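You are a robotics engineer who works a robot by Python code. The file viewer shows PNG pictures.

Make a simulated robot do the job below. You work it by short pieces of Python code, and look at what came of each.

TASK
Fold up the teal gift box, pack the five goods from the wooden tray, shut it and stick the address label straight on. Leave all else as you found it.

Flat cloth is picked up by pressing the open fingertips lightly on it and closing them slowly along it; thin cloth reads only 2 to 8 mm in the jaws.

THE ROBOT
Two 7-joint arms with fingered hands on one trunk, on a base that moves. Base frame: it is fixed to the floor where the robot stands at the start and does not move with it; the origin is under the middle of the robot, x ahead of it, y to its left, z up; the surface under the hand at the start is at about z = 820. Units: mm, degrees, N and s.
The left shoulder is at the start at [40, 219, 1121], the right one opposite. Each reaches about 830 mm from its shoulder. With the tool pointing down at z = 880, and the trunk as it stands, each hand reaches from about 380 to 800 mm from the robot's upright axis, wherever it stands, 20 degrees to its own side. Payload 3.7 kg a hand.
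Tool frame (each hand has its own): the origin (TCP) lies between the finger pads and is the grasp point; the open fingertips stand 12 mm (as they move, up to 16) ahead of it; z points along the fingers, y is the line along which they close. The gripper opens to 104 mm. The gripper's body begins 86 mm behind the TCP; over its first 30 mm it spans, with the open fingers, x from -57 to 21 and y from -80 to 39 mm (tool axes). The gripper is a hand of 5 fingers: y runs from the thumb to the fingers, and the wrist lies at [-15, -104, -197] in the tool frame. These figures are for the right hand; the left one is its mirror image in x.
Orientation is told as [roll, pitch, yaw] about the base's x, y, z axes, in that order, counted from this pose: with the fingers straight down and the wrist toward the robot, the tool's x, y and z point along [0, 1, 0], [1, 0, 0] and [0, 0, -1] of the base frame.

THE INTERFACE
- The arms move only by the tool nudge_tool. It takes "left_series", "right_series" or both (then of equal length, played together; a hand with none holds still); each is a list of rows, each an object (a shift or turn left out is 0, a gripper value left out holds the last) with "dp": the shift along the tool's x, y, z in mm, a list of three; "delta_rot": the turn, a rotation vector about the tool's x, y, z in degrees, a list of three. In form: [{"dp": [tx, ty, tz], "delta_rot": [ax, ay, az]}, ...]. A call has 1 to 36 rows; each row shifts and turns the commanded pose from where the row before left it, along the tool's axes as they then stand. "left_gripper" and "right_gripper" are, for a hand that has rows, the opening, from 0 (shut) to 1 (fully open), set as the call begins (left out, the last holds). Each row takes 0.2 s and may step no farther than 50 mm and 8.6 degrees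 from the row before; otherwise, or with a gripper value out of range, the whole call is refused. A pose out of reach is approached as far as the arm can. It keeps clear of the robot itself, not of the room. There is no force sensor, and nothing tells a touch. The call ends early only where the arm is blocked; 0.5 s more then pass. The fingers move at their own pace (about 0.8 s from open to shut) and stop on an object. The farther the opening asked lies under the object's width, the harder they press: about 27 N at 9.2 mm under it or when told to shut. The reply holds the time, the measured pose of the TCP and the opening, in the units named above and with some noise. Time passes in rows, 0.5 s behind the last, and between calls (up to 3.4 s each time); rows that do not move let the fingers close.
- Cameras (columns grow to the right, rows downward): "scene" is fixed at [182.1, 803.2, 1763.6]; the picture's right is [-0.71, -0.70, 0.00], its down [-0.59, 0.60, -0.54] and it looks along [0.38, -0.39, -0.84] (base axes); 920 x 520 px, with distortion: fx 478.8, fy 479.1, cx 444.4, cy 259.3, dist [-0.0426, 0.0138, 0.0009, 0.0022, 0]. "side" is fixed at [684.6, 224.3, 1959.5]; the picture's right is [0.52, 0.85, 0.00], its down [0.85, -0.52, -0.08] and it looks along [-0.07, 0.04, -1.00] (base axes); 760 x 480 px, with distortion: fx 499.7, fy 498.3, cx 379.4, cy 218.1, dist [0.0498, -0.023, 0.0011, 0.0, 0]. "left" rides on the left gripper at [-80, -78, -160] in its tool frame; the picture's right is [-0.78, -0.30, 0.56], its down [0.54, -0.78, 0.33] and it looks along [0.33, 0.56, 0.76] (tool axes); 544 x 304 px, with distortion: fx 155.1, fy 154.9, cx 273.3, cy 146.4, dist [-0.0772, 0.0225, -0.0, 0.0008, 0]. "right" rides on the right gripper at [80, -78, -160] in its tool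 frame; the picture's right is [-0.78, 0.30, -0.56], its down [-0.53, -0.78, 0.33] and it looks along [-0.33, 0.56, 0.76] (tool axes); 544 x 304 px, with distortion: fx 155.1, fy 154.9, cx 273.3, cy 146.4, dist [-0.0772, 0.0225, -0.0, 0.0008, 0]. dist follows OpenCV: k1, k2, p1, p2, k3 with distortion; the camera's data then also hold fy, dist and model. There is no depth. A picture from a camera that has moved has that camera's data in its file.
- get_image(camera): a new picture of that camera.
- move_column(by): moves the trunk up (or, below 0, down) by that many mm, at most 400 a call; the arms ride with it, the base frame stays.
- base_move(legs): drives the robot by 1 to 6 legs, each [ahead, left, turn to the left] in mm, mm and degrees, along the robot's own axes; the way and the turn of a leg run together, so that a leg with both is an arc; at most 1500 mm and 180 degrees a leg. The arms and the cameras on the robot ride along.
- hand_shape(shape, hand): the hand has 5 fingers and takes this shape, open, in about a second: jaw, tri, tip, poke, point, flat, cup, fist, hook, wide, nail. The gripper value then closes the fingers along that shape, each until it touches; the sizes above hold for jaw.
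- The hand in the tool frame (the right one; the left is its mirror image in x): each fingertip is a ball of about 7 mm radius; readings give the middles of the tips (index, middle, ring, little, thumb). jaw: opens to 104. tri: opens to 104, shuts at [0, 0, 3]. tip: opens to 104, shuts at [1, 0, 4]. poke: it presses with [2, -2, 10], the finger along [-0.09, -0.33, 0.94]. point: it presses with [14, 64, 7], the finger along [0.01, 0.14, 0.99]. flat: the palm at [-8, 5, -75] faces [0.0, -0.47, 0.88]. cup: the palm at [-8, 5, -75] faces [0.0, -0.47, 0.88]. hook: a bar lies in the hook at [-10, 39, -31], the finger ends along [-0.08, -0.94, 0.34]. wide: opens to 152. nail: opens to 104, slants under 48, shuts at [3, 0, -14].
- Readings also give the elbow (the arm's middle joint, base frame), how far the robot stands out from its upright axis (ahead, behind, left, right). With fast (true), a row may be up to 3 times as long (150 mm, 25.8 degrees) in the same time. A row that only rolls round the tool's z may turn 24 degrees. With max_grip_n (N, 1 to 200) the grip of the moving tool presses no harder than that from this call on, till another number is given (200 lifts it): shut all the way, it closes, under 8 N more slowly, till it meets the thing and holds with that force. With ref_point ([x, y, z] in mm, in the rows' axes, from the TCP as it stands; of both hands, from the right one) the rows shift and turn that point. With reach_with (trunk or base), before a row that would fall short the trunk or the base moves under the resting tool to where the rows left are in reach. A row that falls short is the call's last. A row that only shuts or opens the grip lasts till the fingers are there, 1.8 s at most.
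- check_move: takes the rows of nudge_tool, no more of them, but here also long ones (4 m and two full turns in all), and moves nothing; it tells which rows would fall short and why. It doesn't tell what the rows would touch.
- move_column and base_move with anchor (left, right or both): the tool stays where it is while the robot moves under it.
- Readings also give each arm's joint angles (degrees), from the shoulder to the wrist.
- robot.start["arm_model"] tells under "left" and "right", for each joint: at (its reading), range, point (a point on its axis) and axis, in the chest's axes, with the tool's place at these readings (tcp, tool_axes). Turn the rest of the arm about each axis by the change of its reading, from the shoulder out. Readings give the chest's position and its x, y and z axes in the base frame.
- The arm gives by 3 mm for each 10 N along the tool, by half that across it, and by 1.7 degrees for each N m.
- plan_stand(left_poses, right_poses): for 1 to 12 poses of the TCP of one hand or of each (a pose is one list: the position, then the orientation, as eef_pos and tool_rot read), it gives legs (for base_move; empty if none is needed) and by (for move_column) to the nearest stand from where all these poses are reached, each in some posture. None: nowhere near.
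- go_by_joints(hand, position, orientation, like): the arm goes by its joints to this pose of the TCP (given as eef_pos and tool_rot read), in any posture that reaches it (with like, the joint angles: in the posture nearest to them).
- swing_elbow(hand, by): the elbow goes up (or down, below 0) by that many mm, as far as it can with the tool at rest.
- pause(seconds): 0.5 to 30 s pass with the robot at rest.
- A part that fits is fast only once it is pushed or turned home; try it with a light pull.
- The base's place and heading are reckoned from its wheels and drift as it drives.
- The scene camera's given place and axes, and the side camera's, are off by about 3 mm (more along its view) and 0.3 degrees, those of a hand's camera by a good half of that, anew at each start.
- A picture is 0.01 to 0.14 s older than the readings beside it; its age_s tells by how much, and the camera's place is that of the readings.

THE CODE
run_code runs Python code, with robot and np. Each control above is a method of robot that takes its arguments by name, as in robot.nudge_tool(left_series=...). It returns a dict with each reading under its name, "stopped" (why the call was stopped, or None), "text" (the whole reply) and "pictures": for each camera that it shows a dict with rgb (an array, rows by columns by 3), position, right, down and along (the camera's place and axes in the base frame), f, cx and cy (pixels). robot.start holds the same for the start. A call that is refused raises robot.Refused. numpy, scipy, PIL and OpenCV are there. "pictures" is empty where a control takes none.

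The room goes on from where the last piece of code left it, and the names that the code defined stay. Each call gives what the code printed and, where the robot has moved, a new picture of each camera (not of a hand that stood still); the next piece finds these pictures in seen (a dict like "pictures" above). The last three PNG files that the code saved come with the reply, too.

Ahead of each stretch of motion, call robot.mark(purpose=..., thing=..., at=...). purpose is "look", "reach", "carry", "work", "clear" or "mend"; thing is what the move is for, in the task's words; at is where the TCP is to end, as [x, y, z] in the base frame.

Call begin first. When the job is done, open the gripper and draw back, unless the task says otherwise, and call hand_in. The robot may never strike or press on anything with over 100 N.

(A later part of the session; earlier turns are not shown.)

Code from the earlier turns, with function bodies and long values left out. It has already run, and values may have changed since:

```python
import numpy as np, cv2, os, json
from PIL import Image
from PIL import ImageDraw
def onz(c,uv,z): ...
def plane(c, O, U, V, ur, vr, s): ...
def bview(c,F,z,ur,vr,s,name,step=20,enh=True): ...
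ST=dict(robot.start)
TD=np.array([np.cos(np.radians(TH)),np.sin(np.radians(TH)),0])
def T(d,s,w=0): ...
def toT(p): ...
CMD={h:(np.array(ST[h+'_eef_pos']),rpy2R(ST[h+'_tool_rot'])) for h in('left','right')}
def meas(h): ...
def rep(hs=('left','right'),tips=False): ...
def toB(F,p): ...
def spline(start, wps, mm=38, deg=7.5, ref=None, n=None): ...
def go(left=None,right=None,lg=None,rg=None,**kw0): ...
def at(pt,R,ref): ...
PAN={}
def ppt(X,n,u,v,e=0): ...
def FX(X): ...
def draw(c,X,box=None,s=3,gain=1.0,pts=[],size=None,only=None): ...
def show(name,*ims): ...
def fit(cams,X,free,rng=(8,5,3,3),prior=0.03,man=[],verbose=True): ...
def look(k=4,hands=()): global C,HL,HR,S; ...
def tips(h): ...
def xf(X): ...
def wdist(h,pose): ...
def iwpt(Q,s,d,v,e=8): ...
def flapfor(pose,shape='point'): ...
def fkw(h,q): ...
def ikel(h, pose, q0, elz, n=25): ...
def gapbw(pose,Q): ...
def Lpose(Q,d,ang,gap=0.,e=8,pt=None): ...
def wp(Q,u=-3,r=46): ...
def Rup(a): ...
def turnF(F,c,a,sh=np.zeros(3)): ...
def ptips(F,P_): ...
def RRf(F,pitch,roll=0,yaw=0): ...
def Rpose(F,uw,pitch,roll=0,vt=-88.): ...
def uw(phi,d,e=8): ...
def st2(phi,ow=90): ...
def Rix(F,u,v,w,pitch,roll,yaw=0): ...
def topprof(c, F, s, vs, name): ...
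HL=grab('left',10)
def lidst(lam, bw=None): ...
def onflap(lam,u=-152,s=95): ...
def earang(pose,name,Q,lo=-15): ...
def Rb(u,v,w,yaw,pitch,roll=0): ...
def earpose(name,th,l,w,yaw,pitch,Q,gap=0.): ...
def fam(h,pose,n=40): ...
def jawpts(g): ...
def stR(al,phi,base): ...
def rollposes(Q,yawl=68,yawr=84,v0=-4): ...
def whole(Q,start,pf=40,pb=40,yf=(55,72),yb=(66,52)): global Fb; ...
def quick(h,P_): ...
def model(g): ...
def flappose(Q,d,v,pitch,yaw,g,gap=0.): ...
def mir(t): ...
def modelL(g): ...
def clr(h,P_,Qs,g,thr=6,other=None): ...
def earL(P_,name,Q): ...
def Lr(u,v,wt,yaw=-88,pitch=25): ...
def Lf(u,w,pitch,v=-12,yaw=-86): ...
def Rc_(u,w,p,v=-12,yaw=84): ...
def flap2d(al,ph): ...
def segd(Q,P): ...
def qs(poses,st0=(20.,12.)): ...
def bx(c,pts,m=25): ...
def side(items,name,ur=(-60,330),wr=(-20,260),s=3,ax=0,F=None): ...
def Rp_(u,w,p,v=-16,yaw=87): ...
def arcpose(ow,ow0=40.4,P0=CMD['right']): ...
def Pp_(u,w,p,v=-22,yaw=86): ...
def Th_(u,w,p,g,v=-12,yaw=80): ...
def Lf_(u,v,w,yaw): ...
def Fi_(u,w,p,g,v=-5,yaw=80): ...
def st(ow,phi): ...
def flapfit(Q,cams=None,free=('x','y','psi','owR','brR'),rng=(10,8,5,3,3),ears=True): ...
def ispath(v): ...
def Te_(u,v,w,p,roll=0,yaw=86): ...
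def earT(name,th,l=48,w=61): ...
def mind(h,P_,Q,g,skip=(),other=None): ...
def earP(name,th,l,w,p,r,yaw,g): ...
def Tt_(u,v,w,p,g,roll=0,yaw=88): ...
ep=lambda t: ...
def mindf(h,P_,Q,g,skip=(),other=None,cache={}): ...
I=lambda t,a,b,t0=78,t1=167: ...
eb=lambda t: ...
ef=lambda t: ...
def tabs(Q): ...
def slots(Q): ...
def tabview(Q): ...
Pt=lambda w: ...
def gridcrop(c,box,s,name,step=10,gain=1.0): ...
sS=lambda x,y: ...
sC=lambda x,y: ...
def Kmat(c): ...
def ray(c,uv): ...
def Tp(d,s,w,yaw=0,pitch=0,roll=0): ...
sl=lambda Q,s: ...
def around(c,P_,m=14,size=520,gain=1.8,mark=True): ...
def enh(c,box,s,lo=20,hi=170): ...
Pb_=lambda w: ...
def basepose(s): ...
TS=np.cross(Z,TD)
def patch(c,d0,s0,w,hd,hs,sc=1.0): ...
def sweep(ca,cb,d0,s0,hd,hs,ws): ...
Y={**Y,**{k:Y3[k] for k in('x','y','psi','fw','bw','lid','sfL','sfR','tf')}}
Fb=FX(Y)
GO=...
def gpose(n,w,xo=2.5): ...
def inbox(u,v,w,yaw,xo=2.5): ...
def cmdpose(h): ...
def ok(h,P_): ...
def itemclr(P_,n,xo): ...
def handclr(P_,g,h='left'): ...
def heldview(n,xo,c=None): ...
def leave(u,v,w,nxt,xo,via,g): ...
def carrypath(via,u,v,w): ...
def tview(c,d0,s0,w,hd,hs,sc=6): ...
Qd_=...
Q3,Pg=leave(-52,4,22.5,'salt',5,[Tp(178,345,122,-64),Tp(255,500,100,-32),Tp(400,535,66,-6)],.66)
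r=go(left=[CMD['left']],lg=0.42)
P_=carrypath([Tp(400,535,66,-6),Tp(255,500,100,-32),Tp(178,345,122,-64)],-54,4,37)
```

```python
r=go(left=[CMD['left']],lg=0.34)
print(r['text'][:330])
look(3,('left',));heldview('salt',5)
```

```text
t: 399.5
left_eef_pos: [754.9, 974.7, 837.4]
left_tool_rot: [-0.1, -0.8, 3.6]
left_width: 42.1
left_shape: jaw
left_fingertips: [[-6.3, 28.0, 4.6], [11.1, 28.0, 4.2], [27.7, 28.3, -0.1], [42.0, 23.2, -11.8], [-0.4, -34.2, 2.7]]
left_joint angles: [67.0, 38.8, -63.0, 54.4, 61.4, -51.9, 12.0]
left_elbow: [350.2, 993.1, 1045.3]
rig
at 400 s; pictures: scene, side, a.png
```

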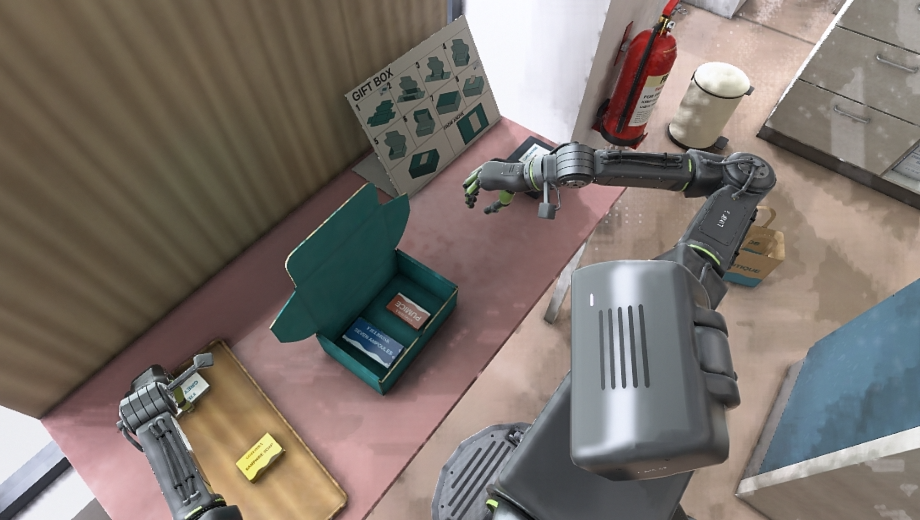

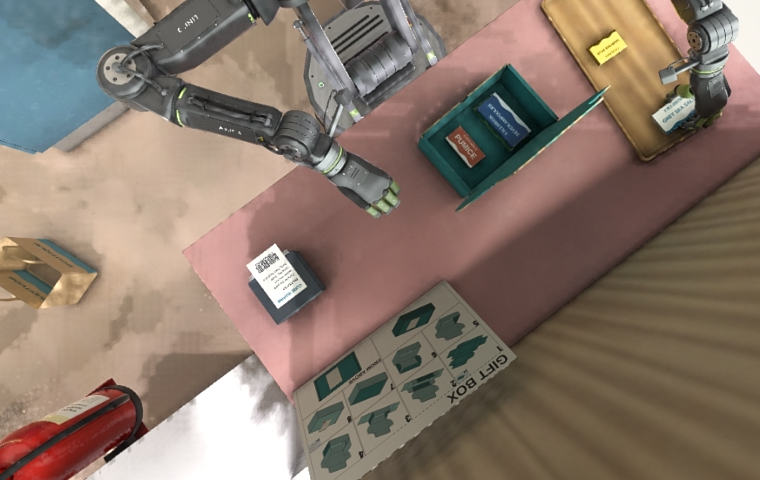

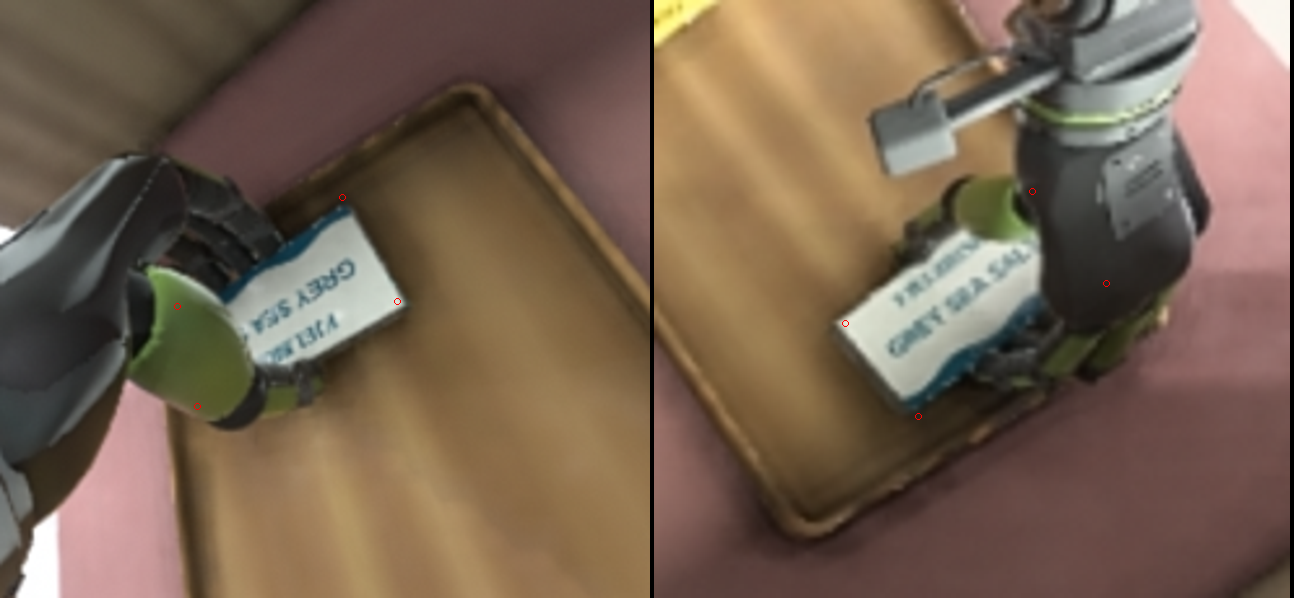

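```python
P_=carrypath([Tp(400,535,66,-6),Tp(255,500,100,-32),Tp(178,345,122,-64)],-52,4,37.5)
ok('left',P_)
robot.mark(purpose='carry',thing='sea salt',at=[float(x) for x in P_[-1][0]])
r=go(left=P_)
print(r['text'][:330]);print(toB(Fb,meas('left')[0]),toB(Fb,CMD['left'][0]))
look(3,('left',));heldview('salt',5)
```

```text
t: 403.8
left_eef_pos: [558.6, 624.9, 861.4]
left_tool_rot: [-0.1, -1.1, -81.2]
left_width: 42.3
left_shape: jaw
left_fingertips: [[-6.3, 28.0, 4.6], [11.1, 28.0, 4.2], [27.7, 28.3, -0.1], [42.0, 23.2, -11.8], [-0.8, -36.4, 3.2]]
left_joint angles: [64.7, 31.5, -69.6, 97.2, 87.2, -64.6, -29.5]
left_elbow: [371.7, 957.3, 1021.7]

[-51.05146944   0.75691089  41.4       ] [-52.05811707  -1.          41.19954354]
at 404 s; pictures: scene, left, side, a.png
```

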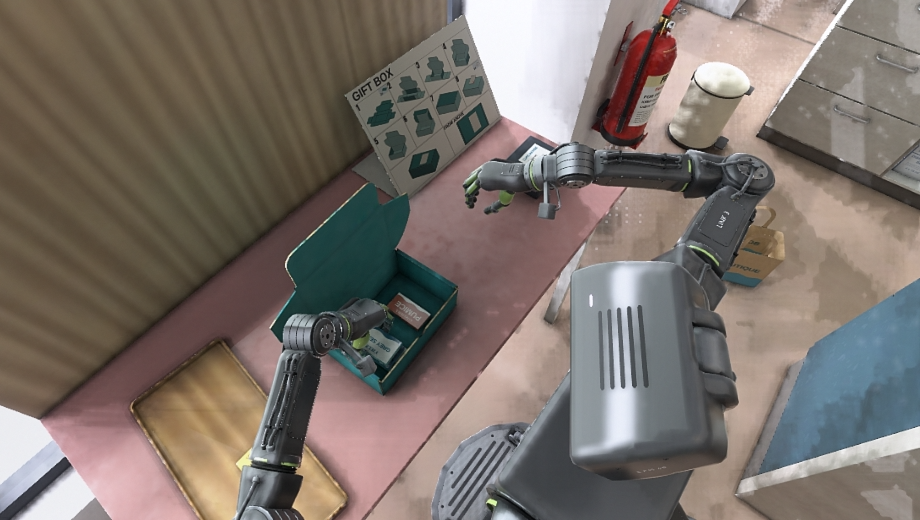

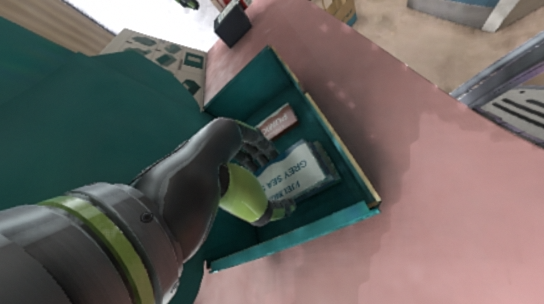

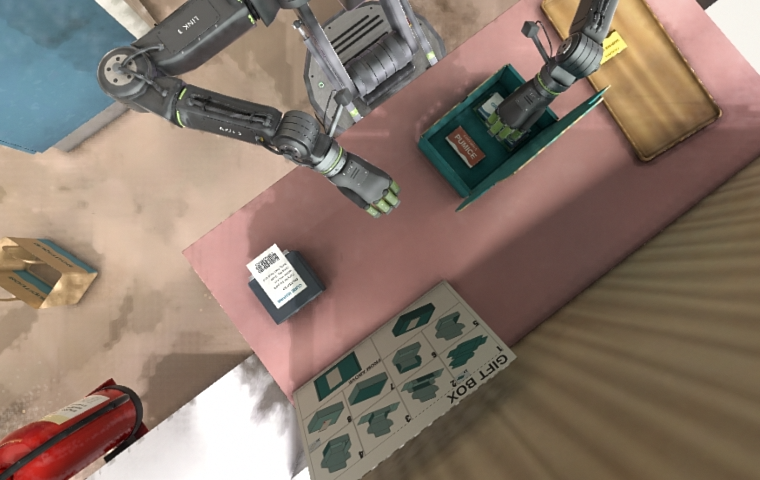

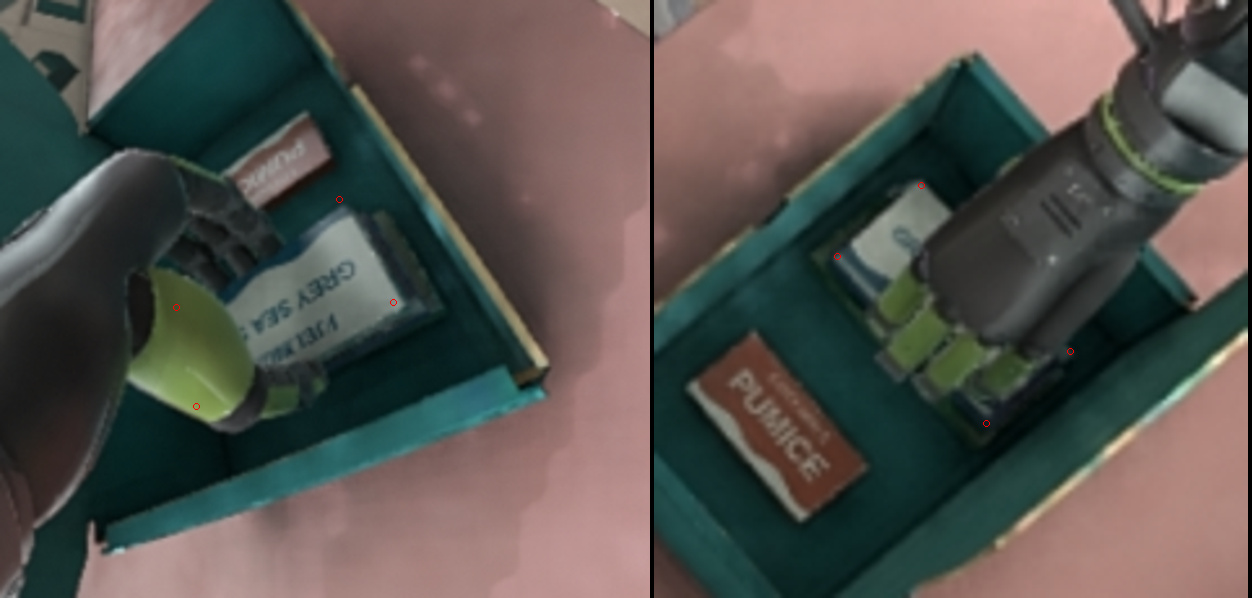

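```python
P_,Pg=leave(-52,4,37.5,'soap',4,[Tp(178,345,118,-62),Tp(205,470,72,-22)],0.62)
print(len(P_),quick('left',P_),handclr(P_,0.62));ok('left',P_)
robot.mark(purpose='clear',thing='sea salt',at=[float(x) for x in CMD['left'][0]])
go(left=[CMD['left']],lg=0.62)
robot.mark(purpose='reach',thing='soap',at=[float(x) for x in Pg[0]])
r=go(left=P_[:-1])
print(r['text'][:330])
look(3,('left',))
p,R=Pg;wd,ln,th=GO['soap'][3:];cs=[p+R@np.array([4+x,y,11-th]) for x in(-ln/2,ln/2) for y in(-wd/2,wd/2)]
show('a.png',draw(HL,Y,box=[170,60,420,290],s=2.6,only=[],pts=cs),draw(S,Y,box=bx(S,np.array(cs),40),size=598,only=[],pts=cs))
```

```text
14 every row is in reach [17, 26, 22, 29, 24, 26, 30, 52, 66, 85, 99, 99, 99, 99]
t: 408.8
left_eef_pos: [541.7, 919.1, 866.9]
left_tool_rot: [-0.3, -0.8, 1.2]
left_width: 66.2
left_shape: jaw
left_fingertips: [[-5.4, 38.7, 3.1], [10.7, 39.8, 4.4], [27.8, 39.4, 1.0], [42.1, 43.0, -11.9], [0.3, -41.1, 3.6]]
left_joint angles: [55.3, 74.4, -64.8, 119.0, 51.8, -58.4, 46.6]
left_elbow: [188.8, 1092.4, 1081.7]
rig
at 409 s; pictures: scene, left, side, a.png
```

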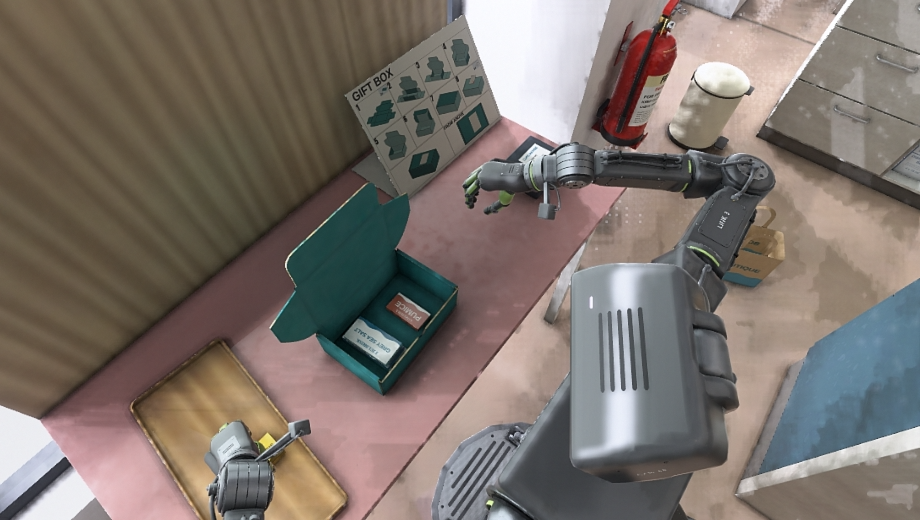

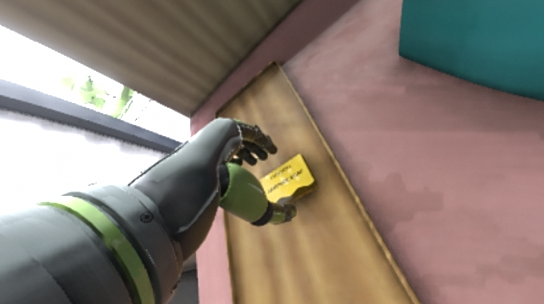

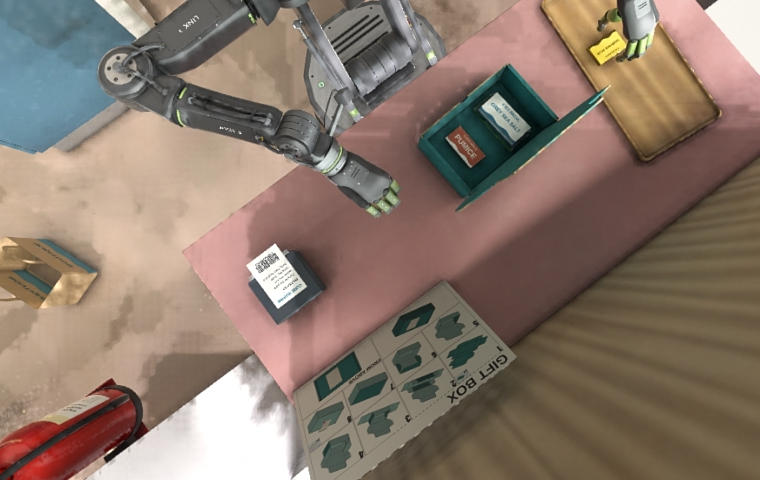

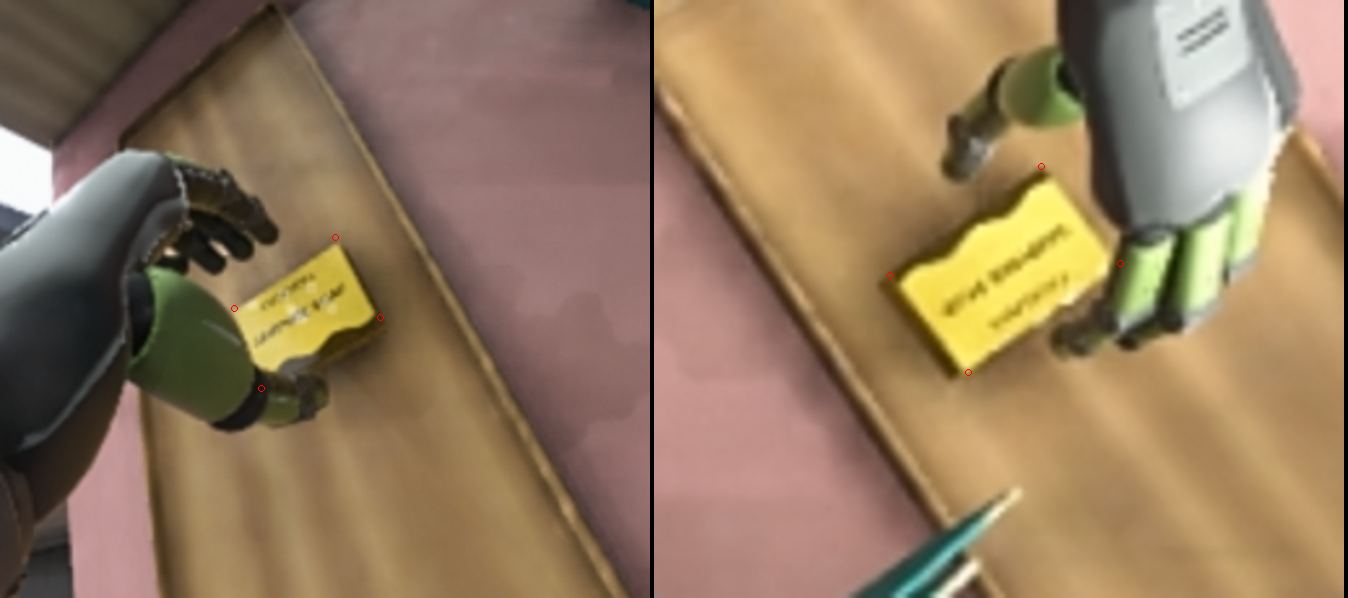

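```python
r=go(left=[Pg])
r=go(left=[Pg],lg=0.30)
print(r['text'][:330])
P_=carrypath([Tp(200,470,76,-20),Tp(175,345,122,-58),Tp(182,220,126,-84)],47,-5,24)
print(len(P_),quick('left',P_));print(itemclr(P_,'soap',4));print(handclr(P_,0.45))
print([round(mindf('left',p,Y,0.45,skip=[('','table'),('','fl')],other=(CMD['right'],0.2))[0]) for p in P_])
look(3,('left',));heldview('soap',4)
```

```text
t: 410.2
left_eef_pos: [542.4, 920.1, 837.8]
left_tool_rot: [-0.2, -0.7, 4.1]
left_width: 44.2
left_shape: jaw
left_fingertips: [[-5.9, 26.2, 4.8], [11.4, 26.0, 5.1], [27.9, 24.8, 1.1], [41.8, 29.6, -11.9], [0.2, -35.0, 3.4]]
left_joint angles: [51.7, 72.7, -66.1, 117.6, 45.6, -57.1, 52.1]
left_elbow: [192.7, 1092.6, 1070.9]
rig
16 every row is in reach
[160, 146, 132, 119, 107, 82, 58, 36, 28, 30, 36, 44, 42, 38, 36, 34]
[99, 99, 99, 84, 66, 50, 30, 34, 29, 36, 35, 49, 48, 41, 20, 13]
[99, 99, 99, 84, 66, 50, 30, 34, 29, 36, 35, 49, 48, 41, 20, 13]
at 410 s; pictures: scene, left, side, a.png
```

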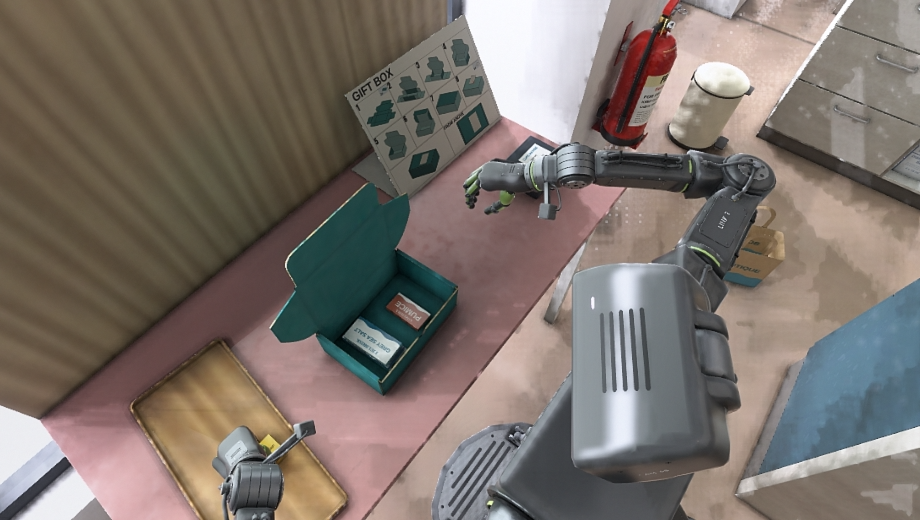

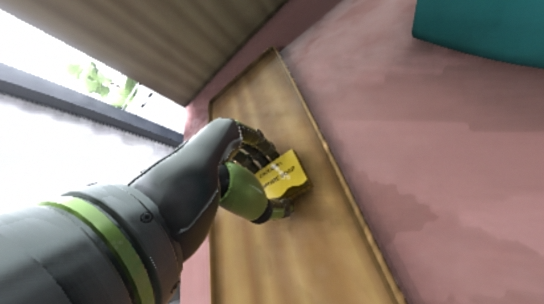

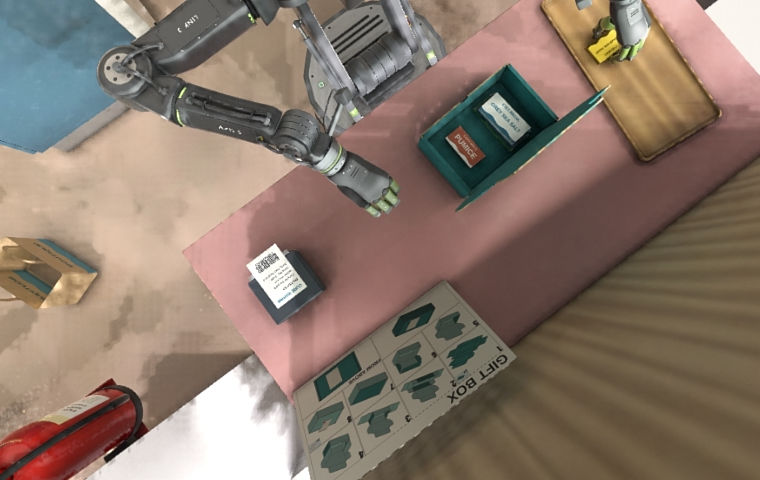

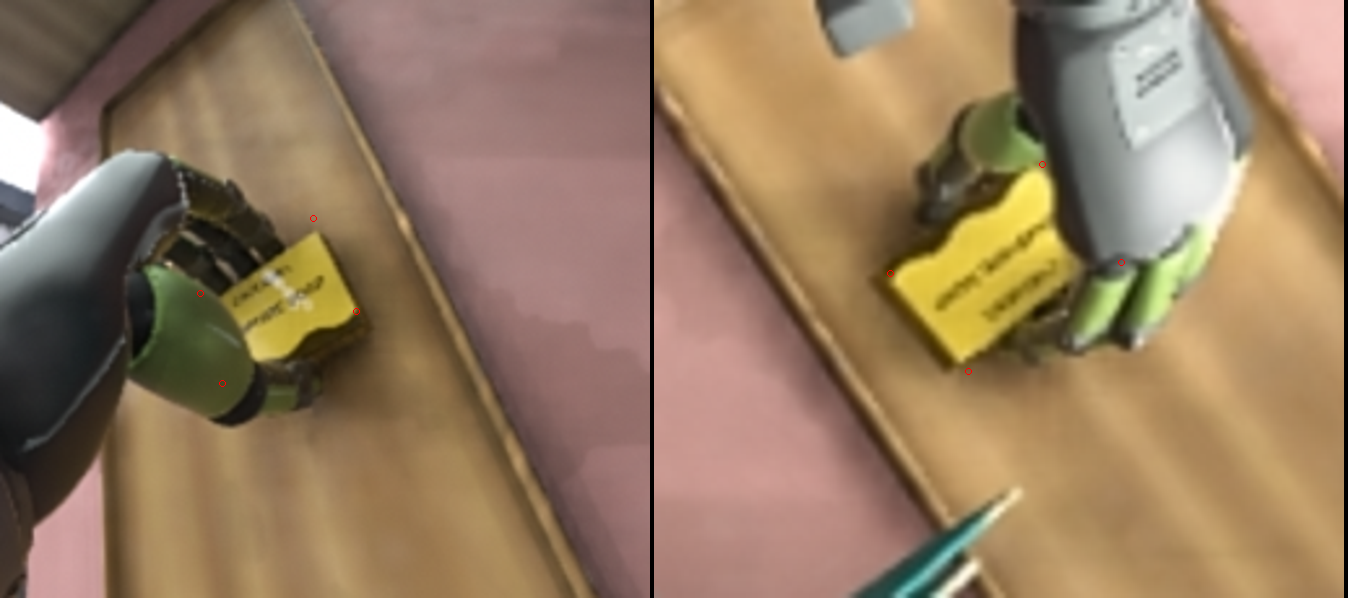

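```python
P_=carrypath([Tp(200,470,76,-20),Tp(175,345,122,-58),Tp(182,220,126,-84)],48,-5,24)
ok('left',P_)
print(mindf('left',P_[-1],Y,0.58,skip=[('','table'),('','fl')]))
robot.mark(purpose='carry',thing='soap',at=[float(x) for x in P_[-1][0]])
r=go(left=P_)
print(r['text'][:330]);print(toB(Fb,meas('left')[0]),toB(Fb,CMD['left'][0]))
look(3,('left',));heldview('soap',4)
```

```text
(9.490845386463729, 'middle-iwR')
t: 414.0
left_eef_pos: [562.7, 524.8, 846.9]
left_tool_rot: [-0.3, -1.1, -81.0]
left_width: 37.8
left_shape: jaw
left_fingertips: [[-5.5, 25.6, 4.8], [11.8, 25.6, 4.1], [27.4, 26.0, 0.2], [41.6, 21.0, -12.0], [1.0, -33.2, 2.5]]
left_joint angles: [66.1, 16.3, -74.7, 88.6, 80.2, -61.0, -21.7]
left_elbow: [403.7, 884.6, 1017.5]
ri
[ 48.54879893 -10.04153994  26.9       ] [ 47.94188293 -10.          27.69954354]
at 414 s; pictures: scene, left, side, a.png
```

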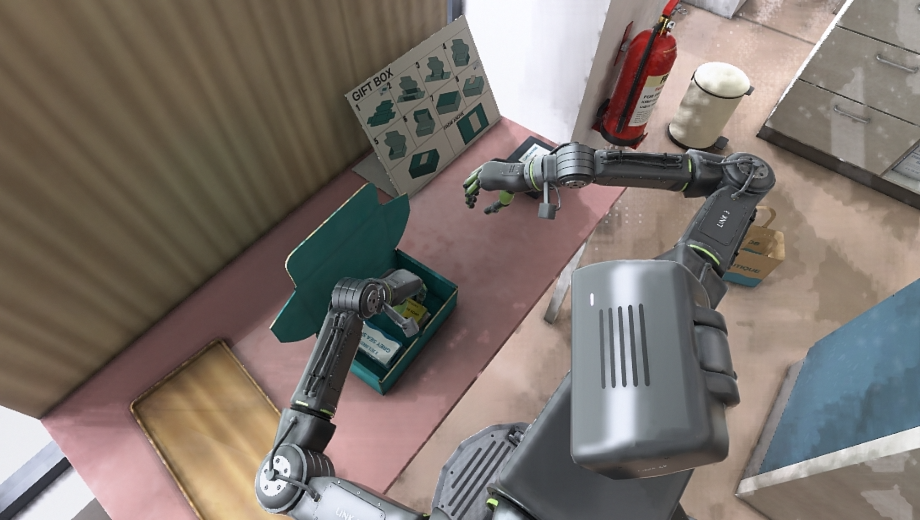

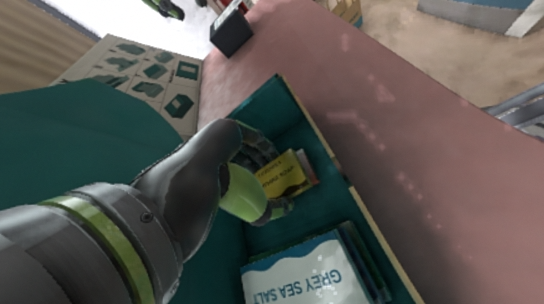

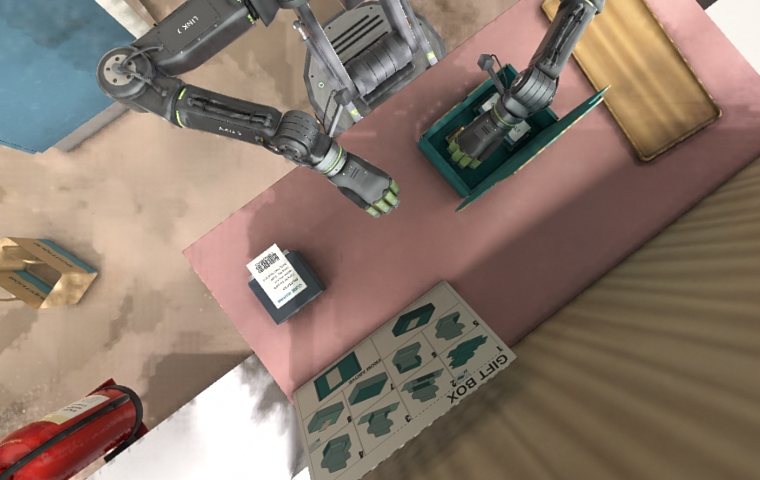

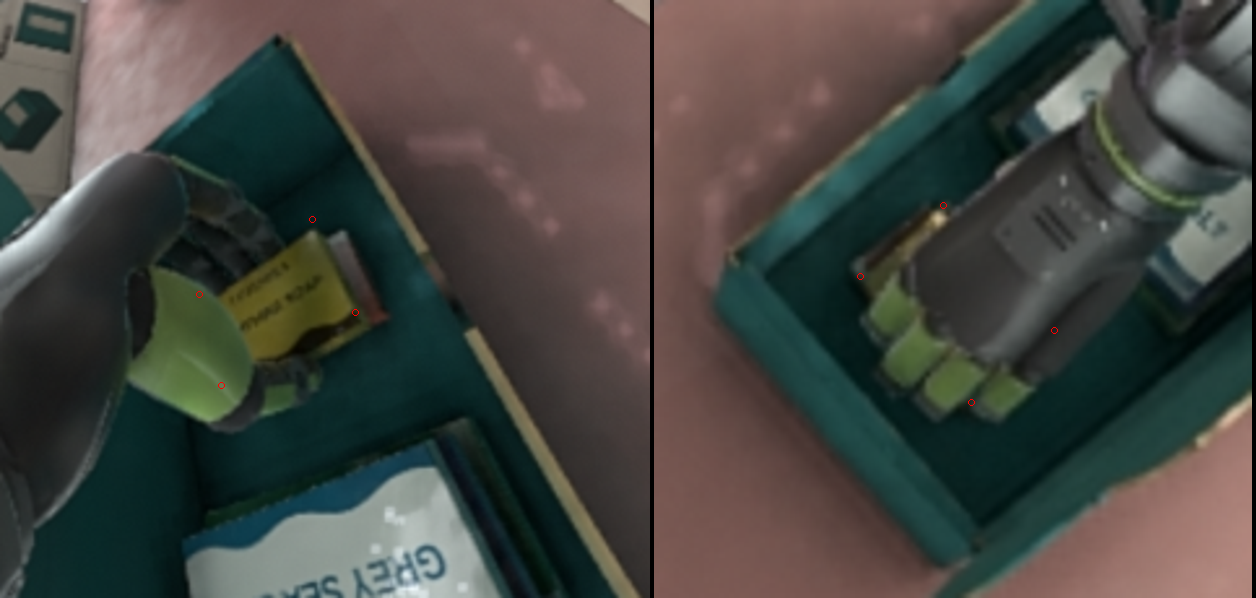

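```python
print(PAN if 'PAN' in globals() else '')
look(6)
im=Image.fromarray(C['rgb'][5:200,335:510]).resize((175*6,195*6),Image.LANCZOS);im.save('a.png')
im=Image.fromarray(S['rgb'][275:480,285:520]).rotate(180).resize((235*5,205*5),Image.LANCZOS);im.save('b.png')
```

```text
{'fl': (None, None, None, [(-124.5, -78), (124.5, -78), (124.5, 78), (-124.5, 78)]), 'fw': ('fl', (0, -78), (-1, 0), [(-123, -78), (-123, -158), (-11, -158), (-7, -149), (7, -149), (11, -158), (123, -158), (123, -78)]), 'bw': ('fl', (0, 78), (1, 0), [(123, 78), (123, 160), (-123, 160), (-123, 78)]), 'lid': ('bw', (0, 160), (1, 0), [(114, 160), (114, 314.5), (-114, 314.5), (-114, 160)]), 'tf': ('lid', (0, 314.5), (1, 0), [(110, 314.5), (110, 372), (103, 385), (90, 390.5), (-90, 390.5), (-103, 385), (-110, 372), (-110, 314.5)]), 'feR': ('fw', (122.5, 0), (0, -1), [(122.5, -82), (122.5, -157), (172, -154), (197.5, -142), (197.5, -82)]), 'beR': ('bw', (122.5, 0), (0, -1), [(122.5, 83), (197.5, 84), (197.5, 143), (172, 156), (122.5, 159)]), 'sfR': ('lid', (114, 0), (0, -1), [(114, 163), (134, 170), (153, 185), (171, 206), (186.5, 231), (186.5, 285), (114, 309)]), 'owR': ('fl', (124.5, 0), (0, -1), [(124.5, -79.5), (206.5, -79.5), (206.5, 79.5), (124.5, 79.5)]), 'brR': ('owR', (206.5, 0), (0, -1), [(206.5, -76), (212.5, -76), (212.5, 76), (206.5, 76)]), 'iwR': ('brR', (212.5, 0), (0, -1), [(212.5, -75.5), (292.5, -72.5), (292.5, 72.5), (212.5, 75.5)]), 'feL': ('fw', (-122.5, 0), (0, 1), [(-197.5, -82), (-197.5, -142), (-172, -154), (-122.5, -157), (-122.5, -82)]), 'beL': ('bw', (-122.5, 0), (0, 1), [(-122.5, 159), (-172, 156), (-197.5, 143), (-197.5, 84), (-122.5, 83)]), 'sfL': ('lid', (-114, 0), (0, 1), [(-114, 309), (-186.5, 285), (-186.5, 231), (-171, 206), (-153, 185), (-134, 170), (-114, 163)]), 'owL':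 ('fl', (-124.5, 0), (0, 1), [(-124.5, 79.5), (-206.5, 79.5), (-206.5, -79.5), (-124.5, -79.5)]), 'brL': ('owL', (-206.5, 0), (0, 1), [(-206.5, 76), (-212.5, 76), (-212.5, -76), (-206.5, -76)]), 'iwL': ('brL', (-212.5, 0), (0, 1), [(-212.5, 75.5), (-292.5, 72.5), (-292.5, -72.5), (-212.5, -75.5)])}
at 414 s; pictures: a.png, b.png
```

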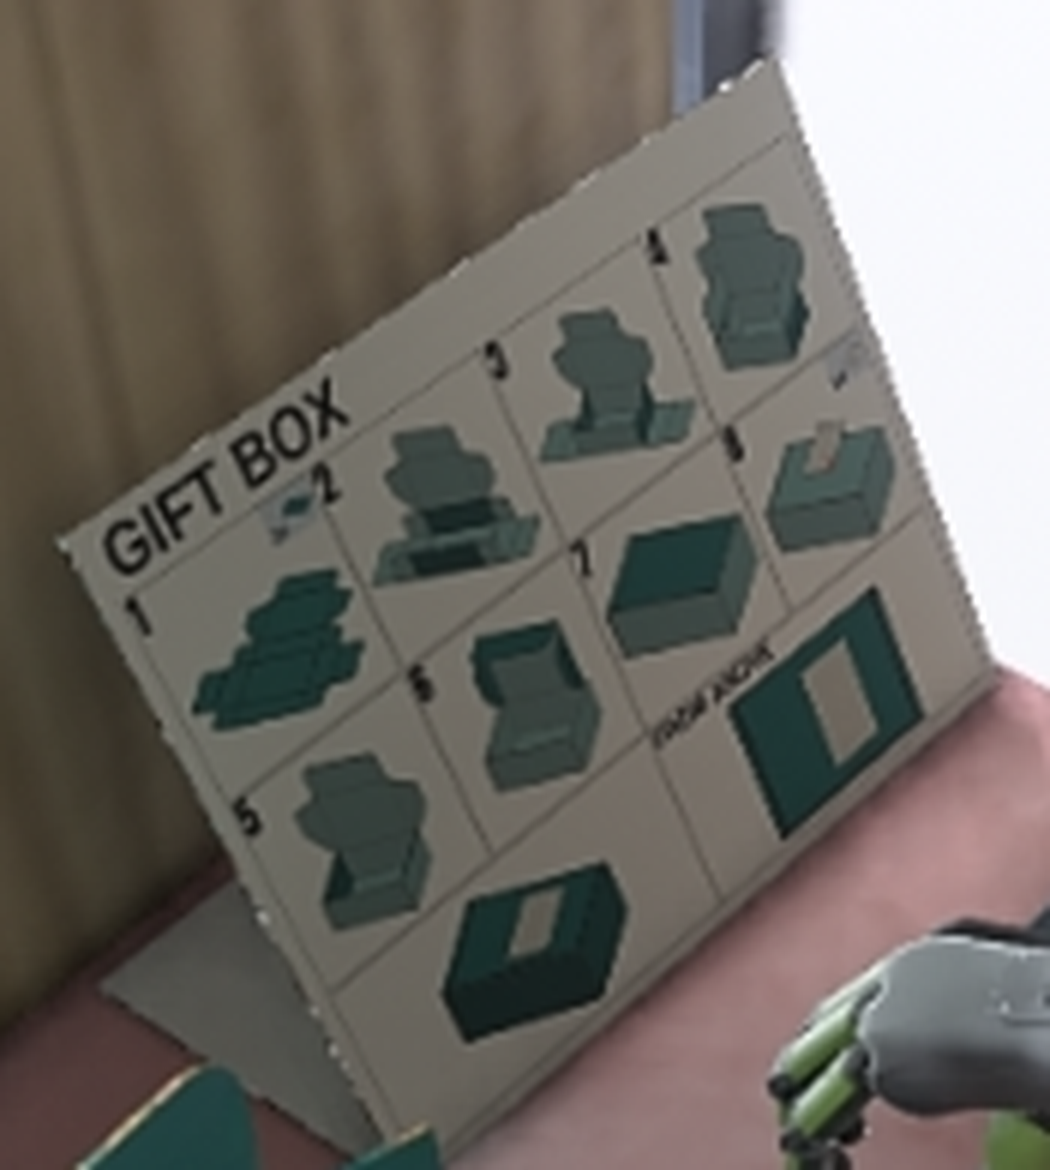

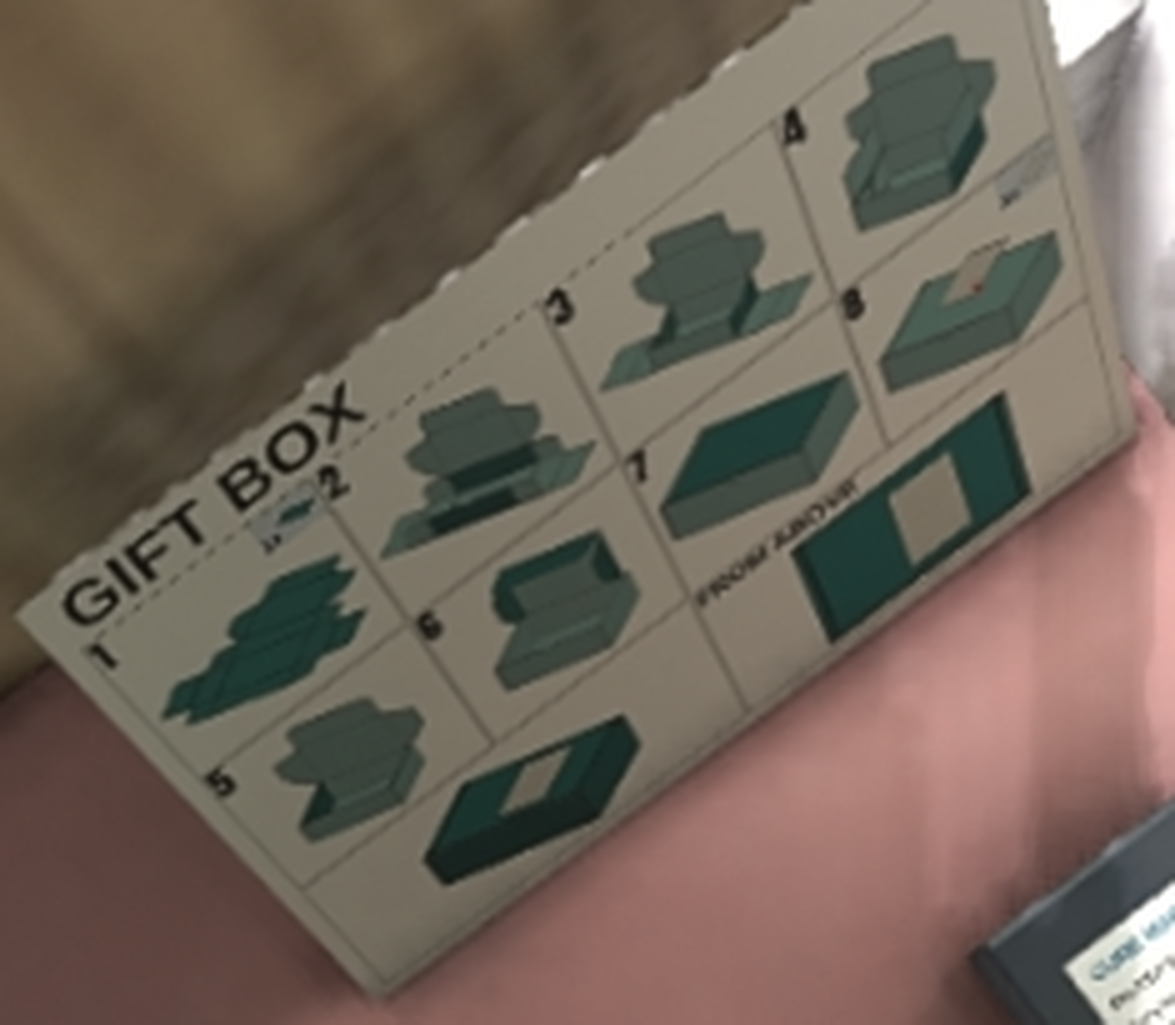

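```python
Y2=fit([S,C],Y,['x','y','psi','bw','lid','tf','sfL','sfR'],rng=(4,3,3))
def ppose(X,n,u,v,p=0,phi=0,ref=(0,-0.5,3)):
    R,t=xf(X)[n]
    if n=='tf':z=-R[:,1]*np.cos(np.radians(p))-R[:,0]*np.sin(np.radians(p))
    else:z=(-1 if n=='sfR' else 1)*R[:,0]*np.cos(np.radians(p))-R[:,1]*np.sin(np.radians(p))
    y=-R[:,2];c,s=np.cos(np.radians(phi)),np.sin(np.radians(phi));yt=y*c+z*s;zt=z*c-y*s
    return at(R@np.array([u,v,0])+t,np.c_[np.cross(yt,zt),yt,zt],ref)
def fpose(X,h,a,l,p,phi): return ppose(X,'sfL' if h=='left' else 'sfR',(114+a)*(-1 if h=='left' else 1),160+l,p,phi)
for n,u,v in[('bw',0,160),('lid',0,314.5),('tf',0,390.5),('sfL',-186.5,285),('sfR',186.5,285)]:print(n,toB(Fb,ppt(Y,n,u,v)).round(1),toB(Fb,ppt(Y2,n,u,v)).round(1))
show('a.png',draw(S,Y2,size=600,only=['lid','tf','sfL','sfR','fw','brL','brR']),draw(C,Y2,size=600,only=['lid','tf','sfL','sfR','fw','brL','brR']))
# clearance of the flap pinch at the end of the lowering
for a,l,p in[(55,118,35),(55,120,20),(50,121,20),(50,121,35),(45,123,20),(57,119,10),(50,121,10)]:
    o=[]
    for gam in(50,46,42):
        X={**Y2,'tf':52,'sfL':91,'sfR':91,'lid':180-Y2['bw']-gam}
        P=fpose(X,'right',a,l,p,22);PL=fpose(X,'left',a,l,p,22)
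        m=mindf('right',P,X,0.02,skip=[('','sfR')],other=(PL,0.02));m2=mindf('right',P,X,0.25,skip=[('','sfR')],other=(PL,0.25))
        o.append('%d %s | %d %s'%(m[0],m[1],m2[0],m2[1]))
    print(a,l,p,o,toB(Fb,P[0]+P[1]@np.array([-15,-104,-197])).round(),round(wdist('right',P)))
```

```text
{'x': (565.5, 0.1), 'y': (573.6, 0.1), 'psi': (8.6, 0.1), 'bw': (85.6, 0.3), 'lid': (0.3, 0.4), 'tf': (2.2, 0.3), 'sfL': (-0.3, 0.4), 'sfR': (1.1, 0.4)} n [252, 293] med 0.22 table [202.1 154. ]
bw [ 0.  84.9 82.7] [ 0.6 84.3 82.8]
lid [  0.   95.7 236.8] [  0.6  95.5 236.9]
tf [  0.   98.  312.8] [  0.6  98.1 312.8]
sfL [-186.5   93.1  207.4] [-185.9   93.7  207.4]
sfR [186.5  91.7 207.5] [187.1  92.1 207.5]
55 118 35 ['2 littletip-brR | 8 littletip-brR', '-6 littletip-brR | 4 littletip-brR', '-6 littletip-owR | 4 littletip-owR'] [  89. -255.   56.] 317
55 120 20 ['3 littletip-brR | 5 wrist-table', '-13 wrist-table | -13 wrist-table', '-28 wrist-table | -28 wrist-table'] [  89. -232.    4.] 372
50 121 20 ['6 wrist-table | 6 wrist-table', '-12 wrist-table | -12 wrist-table', '-29 wrist-table | -29 wrist-table'] [  89. -230.    8.] 370
50 121 35 ['8 littletip-brR | 12 littletip-brR', '0 littletip-brR | 6 littletip-brR', '-6 littletip-owR | 4 littletip-owR'] [  90. -254.   62.] 313
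45 123 20 ['9 wrist-table | 9 wrist-table', '-10 wrist-table | -10 wrist-table', '-28 wrist-table | -28 wrist-table'] [  89. -228.   13.] 367
57 119 10 ['-34 wrist-table | -34 wrist-table', '-44 wrist-table | -44 wrist-table', '-48 wrist-table | -48 wrist-table'] [  89. -209.  -30.] 412
50 121 10 ['-32 wrist-table | -32 wrist-table', '-47 wrist-table | -47 wrist-table', '-54 wrist-table | -54 wrist-table'] [  89. -206.  -23.] 408
at 414 s; pictures: a.png
```

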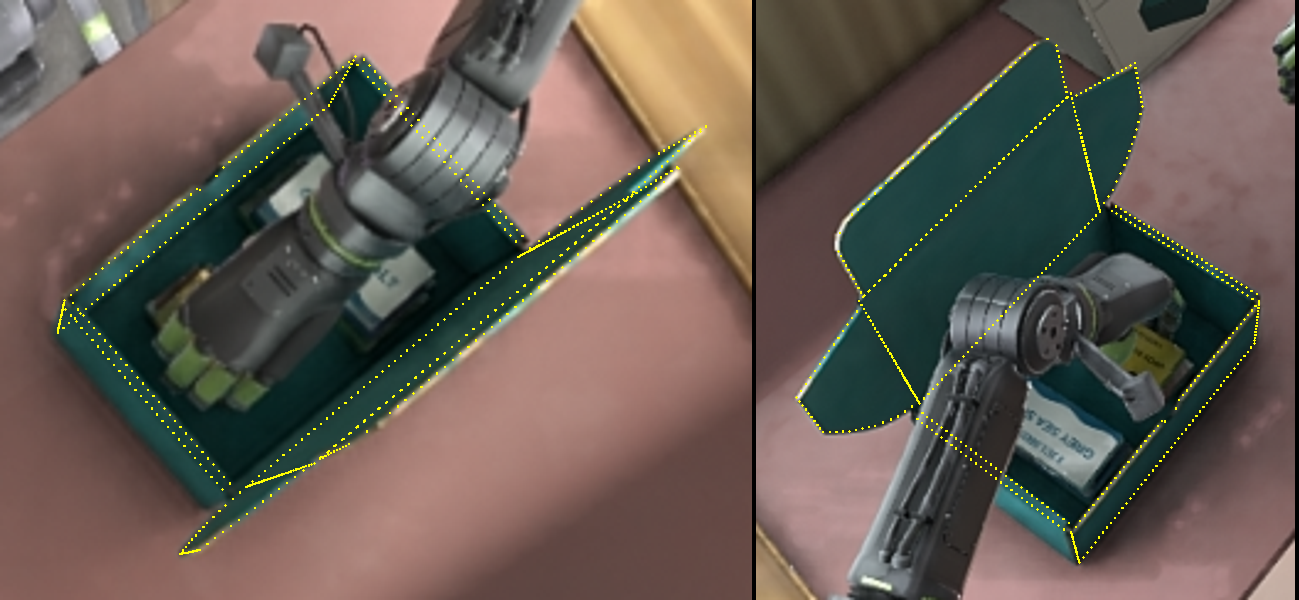

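```python
Y=Y2;Fb=FX(Y)
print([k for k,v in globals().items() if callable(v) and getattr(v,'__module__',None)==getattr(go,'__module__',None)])
am=robot.start['arm_model'];print({h:[j['range'] for j in (am[h]['joints'] if 'joints' in am[h] else [])] for h in('left','right')} if isinstance(am['left'],dict) else am)
print(am['right'])
for a,l,p in[(48,121,45),(44,122,45),(42,122,50),(38,123,50),(40,122,55),(36,123,60),(42,121,60)]:
    o=[]
    for gam in(94,50,46,42):
        X={**Y,'tf':52,'sfL':91,'sfR':91,'lid':180-Y['bw']-gam}
        P=fpose(X,'right',a,l,p,20);PL=fpose(X,'left',a,l,p,20)
        m=mindf('right',P,X,0.02,skip=[('','sfR')],other=(PL,0.02));m2=mindf('right',P,X,0.25,skip=[('','sfR')],other=(PL,0.25))
        o.append('%d %s | %d %s'%(m[0],m[1],m2[0],m2[1]))
    print(a,l,p,o,toB(Fb,P[0]+P[1]@np.array([-15,-104,-197])).round(),round(wdist('right',P)),mindf('right',P,X,0.02,skip=[(k,'sfR') for k in('index','middle','ring','little','thumbtip')]))
```

```text
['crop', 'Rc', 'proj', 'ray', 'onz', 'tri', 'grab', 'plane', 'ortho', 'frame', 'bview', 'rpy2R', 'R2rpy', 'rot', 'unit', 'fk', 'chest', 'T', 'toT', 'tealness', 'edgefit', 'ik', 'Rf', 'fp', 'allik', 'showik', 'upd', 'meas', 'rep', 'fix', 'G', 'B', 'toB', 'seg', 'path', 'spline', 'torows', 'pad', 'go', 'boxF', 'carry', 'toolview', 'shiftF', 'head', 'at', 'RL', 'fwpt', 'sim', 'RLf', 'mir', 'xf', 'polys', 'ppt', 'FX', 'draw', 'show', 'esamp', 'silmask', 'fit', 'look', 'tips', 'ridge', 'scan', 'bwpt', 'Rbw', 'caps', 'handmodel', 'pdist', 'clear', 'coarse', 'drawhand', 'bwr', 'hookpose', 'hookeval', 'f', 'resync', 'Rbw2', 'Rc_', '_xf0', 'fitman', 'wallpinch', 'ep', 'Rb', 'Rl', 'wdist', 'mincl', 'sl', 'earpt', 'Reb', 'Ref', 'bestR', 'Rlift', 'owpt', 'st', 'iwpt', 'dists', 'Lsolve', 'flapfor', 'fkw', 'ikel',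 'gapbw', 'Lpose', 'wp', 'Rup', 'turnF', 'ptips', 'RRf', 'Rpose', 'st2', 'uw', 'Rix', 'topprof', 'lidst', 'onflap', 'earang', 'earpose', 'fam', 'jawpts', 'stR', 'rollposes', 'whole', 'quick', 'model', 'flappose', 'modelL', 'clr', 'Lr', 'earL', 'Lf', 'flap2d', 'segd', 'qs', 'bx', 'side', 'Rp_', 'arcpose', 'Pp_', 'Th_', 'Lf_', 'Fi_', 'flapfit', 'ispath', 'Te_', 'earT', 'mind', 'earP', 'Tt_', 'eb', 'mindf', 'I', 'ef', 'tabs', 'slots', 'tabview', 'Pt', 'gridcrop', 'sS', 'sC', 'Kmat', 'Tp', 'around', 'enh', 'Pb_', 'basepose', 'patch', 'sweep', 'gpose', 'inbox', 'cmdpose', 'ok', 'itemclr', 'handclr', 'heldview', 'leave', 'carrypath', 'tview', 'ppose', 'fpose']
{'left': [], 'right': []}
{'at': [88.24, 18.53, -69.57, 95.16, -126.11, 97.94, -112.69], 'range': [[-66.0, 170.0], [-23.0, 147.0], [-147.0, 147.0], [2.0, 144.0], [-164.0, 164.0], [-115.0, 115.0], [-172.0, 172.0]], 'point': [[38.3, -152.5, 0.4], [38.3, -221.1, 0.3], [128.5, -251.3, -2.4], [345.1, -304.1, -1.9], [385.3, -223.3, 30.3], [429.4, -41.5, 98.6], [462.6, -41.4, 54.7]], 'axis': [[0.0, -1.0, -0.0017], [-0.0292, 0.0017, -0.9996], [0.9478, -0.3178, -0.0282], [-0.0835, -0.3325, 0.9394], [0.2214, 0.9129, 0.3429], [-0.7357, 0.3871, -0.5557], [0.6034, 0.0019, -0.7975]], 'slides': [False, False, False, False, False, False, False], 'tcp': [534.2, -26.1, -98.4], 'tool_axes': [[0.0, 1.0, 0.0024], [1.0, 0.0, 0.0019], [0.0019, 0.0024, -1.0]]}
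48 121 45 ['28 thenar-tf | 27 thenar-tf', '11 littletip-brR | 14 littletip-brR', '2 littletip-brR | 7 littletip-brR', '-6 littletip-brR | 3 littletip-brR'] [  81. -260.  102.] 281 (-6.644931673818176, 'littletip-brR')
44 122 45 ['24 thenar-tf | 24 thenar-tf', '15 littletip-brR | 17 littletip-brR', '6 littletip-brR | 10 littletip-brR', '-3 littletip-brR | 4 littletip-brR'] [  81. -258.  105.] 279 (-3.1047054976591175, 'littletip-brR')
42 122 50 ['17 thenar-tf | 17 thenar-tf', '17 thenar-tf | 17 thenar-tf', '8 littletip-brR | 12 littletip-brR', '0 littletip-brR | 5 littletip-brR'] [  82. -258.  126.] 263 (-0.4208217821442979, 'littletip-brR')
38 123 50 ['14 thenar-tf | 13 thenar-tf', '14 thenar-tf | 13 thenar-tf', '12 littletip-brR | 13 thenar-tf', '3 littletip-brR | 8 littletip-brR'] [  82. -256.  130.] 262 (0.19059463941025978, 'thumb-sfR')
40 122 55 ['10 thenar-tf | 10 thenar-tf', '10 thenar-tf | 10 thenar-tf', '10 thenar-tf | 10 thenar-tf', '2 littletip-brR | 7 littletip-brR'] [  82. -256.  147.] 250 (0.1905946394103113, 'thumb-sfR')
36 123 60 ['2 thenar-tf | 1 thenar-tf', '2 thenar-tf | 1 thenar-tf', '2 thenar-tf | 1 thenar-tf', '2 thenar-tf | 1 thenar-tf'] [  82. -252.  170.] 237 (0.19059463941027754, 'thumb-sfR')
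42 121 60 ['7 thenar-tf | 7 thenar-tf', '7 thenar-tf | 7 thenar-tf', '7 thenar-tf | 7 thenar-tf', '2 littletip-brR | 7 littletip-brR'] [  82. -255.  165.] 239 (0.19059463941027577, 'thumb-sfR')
at 414 s; pictures: none, as the robot has not moved
```

```python
print(ST['stands out'])
for px in[(737,493),(790,380),(900,283)]:print([toT(onz(C,px,z)).round() for z in(0,450,750,900)])
for px in[(35,152),(150,85),(0,150),(100,135)]:print('S',[toT(onz(S,px,z)).round() for z in(0,450,750,900)])
Image.fromarray(S['rgb']).resize((1520,960),Image.BICUBIC).save('a.png')
```

```text
[508.0, 361.0, 357.0, 606.0]
[array([-801., -351., -820.]), array([-637., -153., -370.]), array([-528.,  -21.,  -70.]), array([-473.,   45.,   80.])]
[array([-818., -865., -820.]), array([-650., -536., -370.]), array([-538., -316.,  -70.]), array([-482., -206.,   80.])]
[array([-1065., -1612.,  -820.]), array([ -833., -1092.,  -370.]), array([-679., -745.,  -70.]), array([-602., -572.,   80.])]
S [array([ -870., -1016.,  -820.]), array([-605., -829., -370.]), array([-428., -705.,  -70.]), array([-340., -643.,   80.])]
S [array([-822., -506., -820.]), array([-568., -437., -370.]), array([-399., -391.,  -70.]), array([-314., -368.,   80.])]
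S [array([ -957., -1117.,  -820.]), array([-672., -908., -370.]), array([-482., -768.,  -70.]), array([-387., -698.,   80.])]
S [array([-775., -778., -820.]), array([-532., -647., -370.]), array([-370., -559.,  -70.]), array([-289., -515.,   80.])]
at 414 s; pictures: a.png
```

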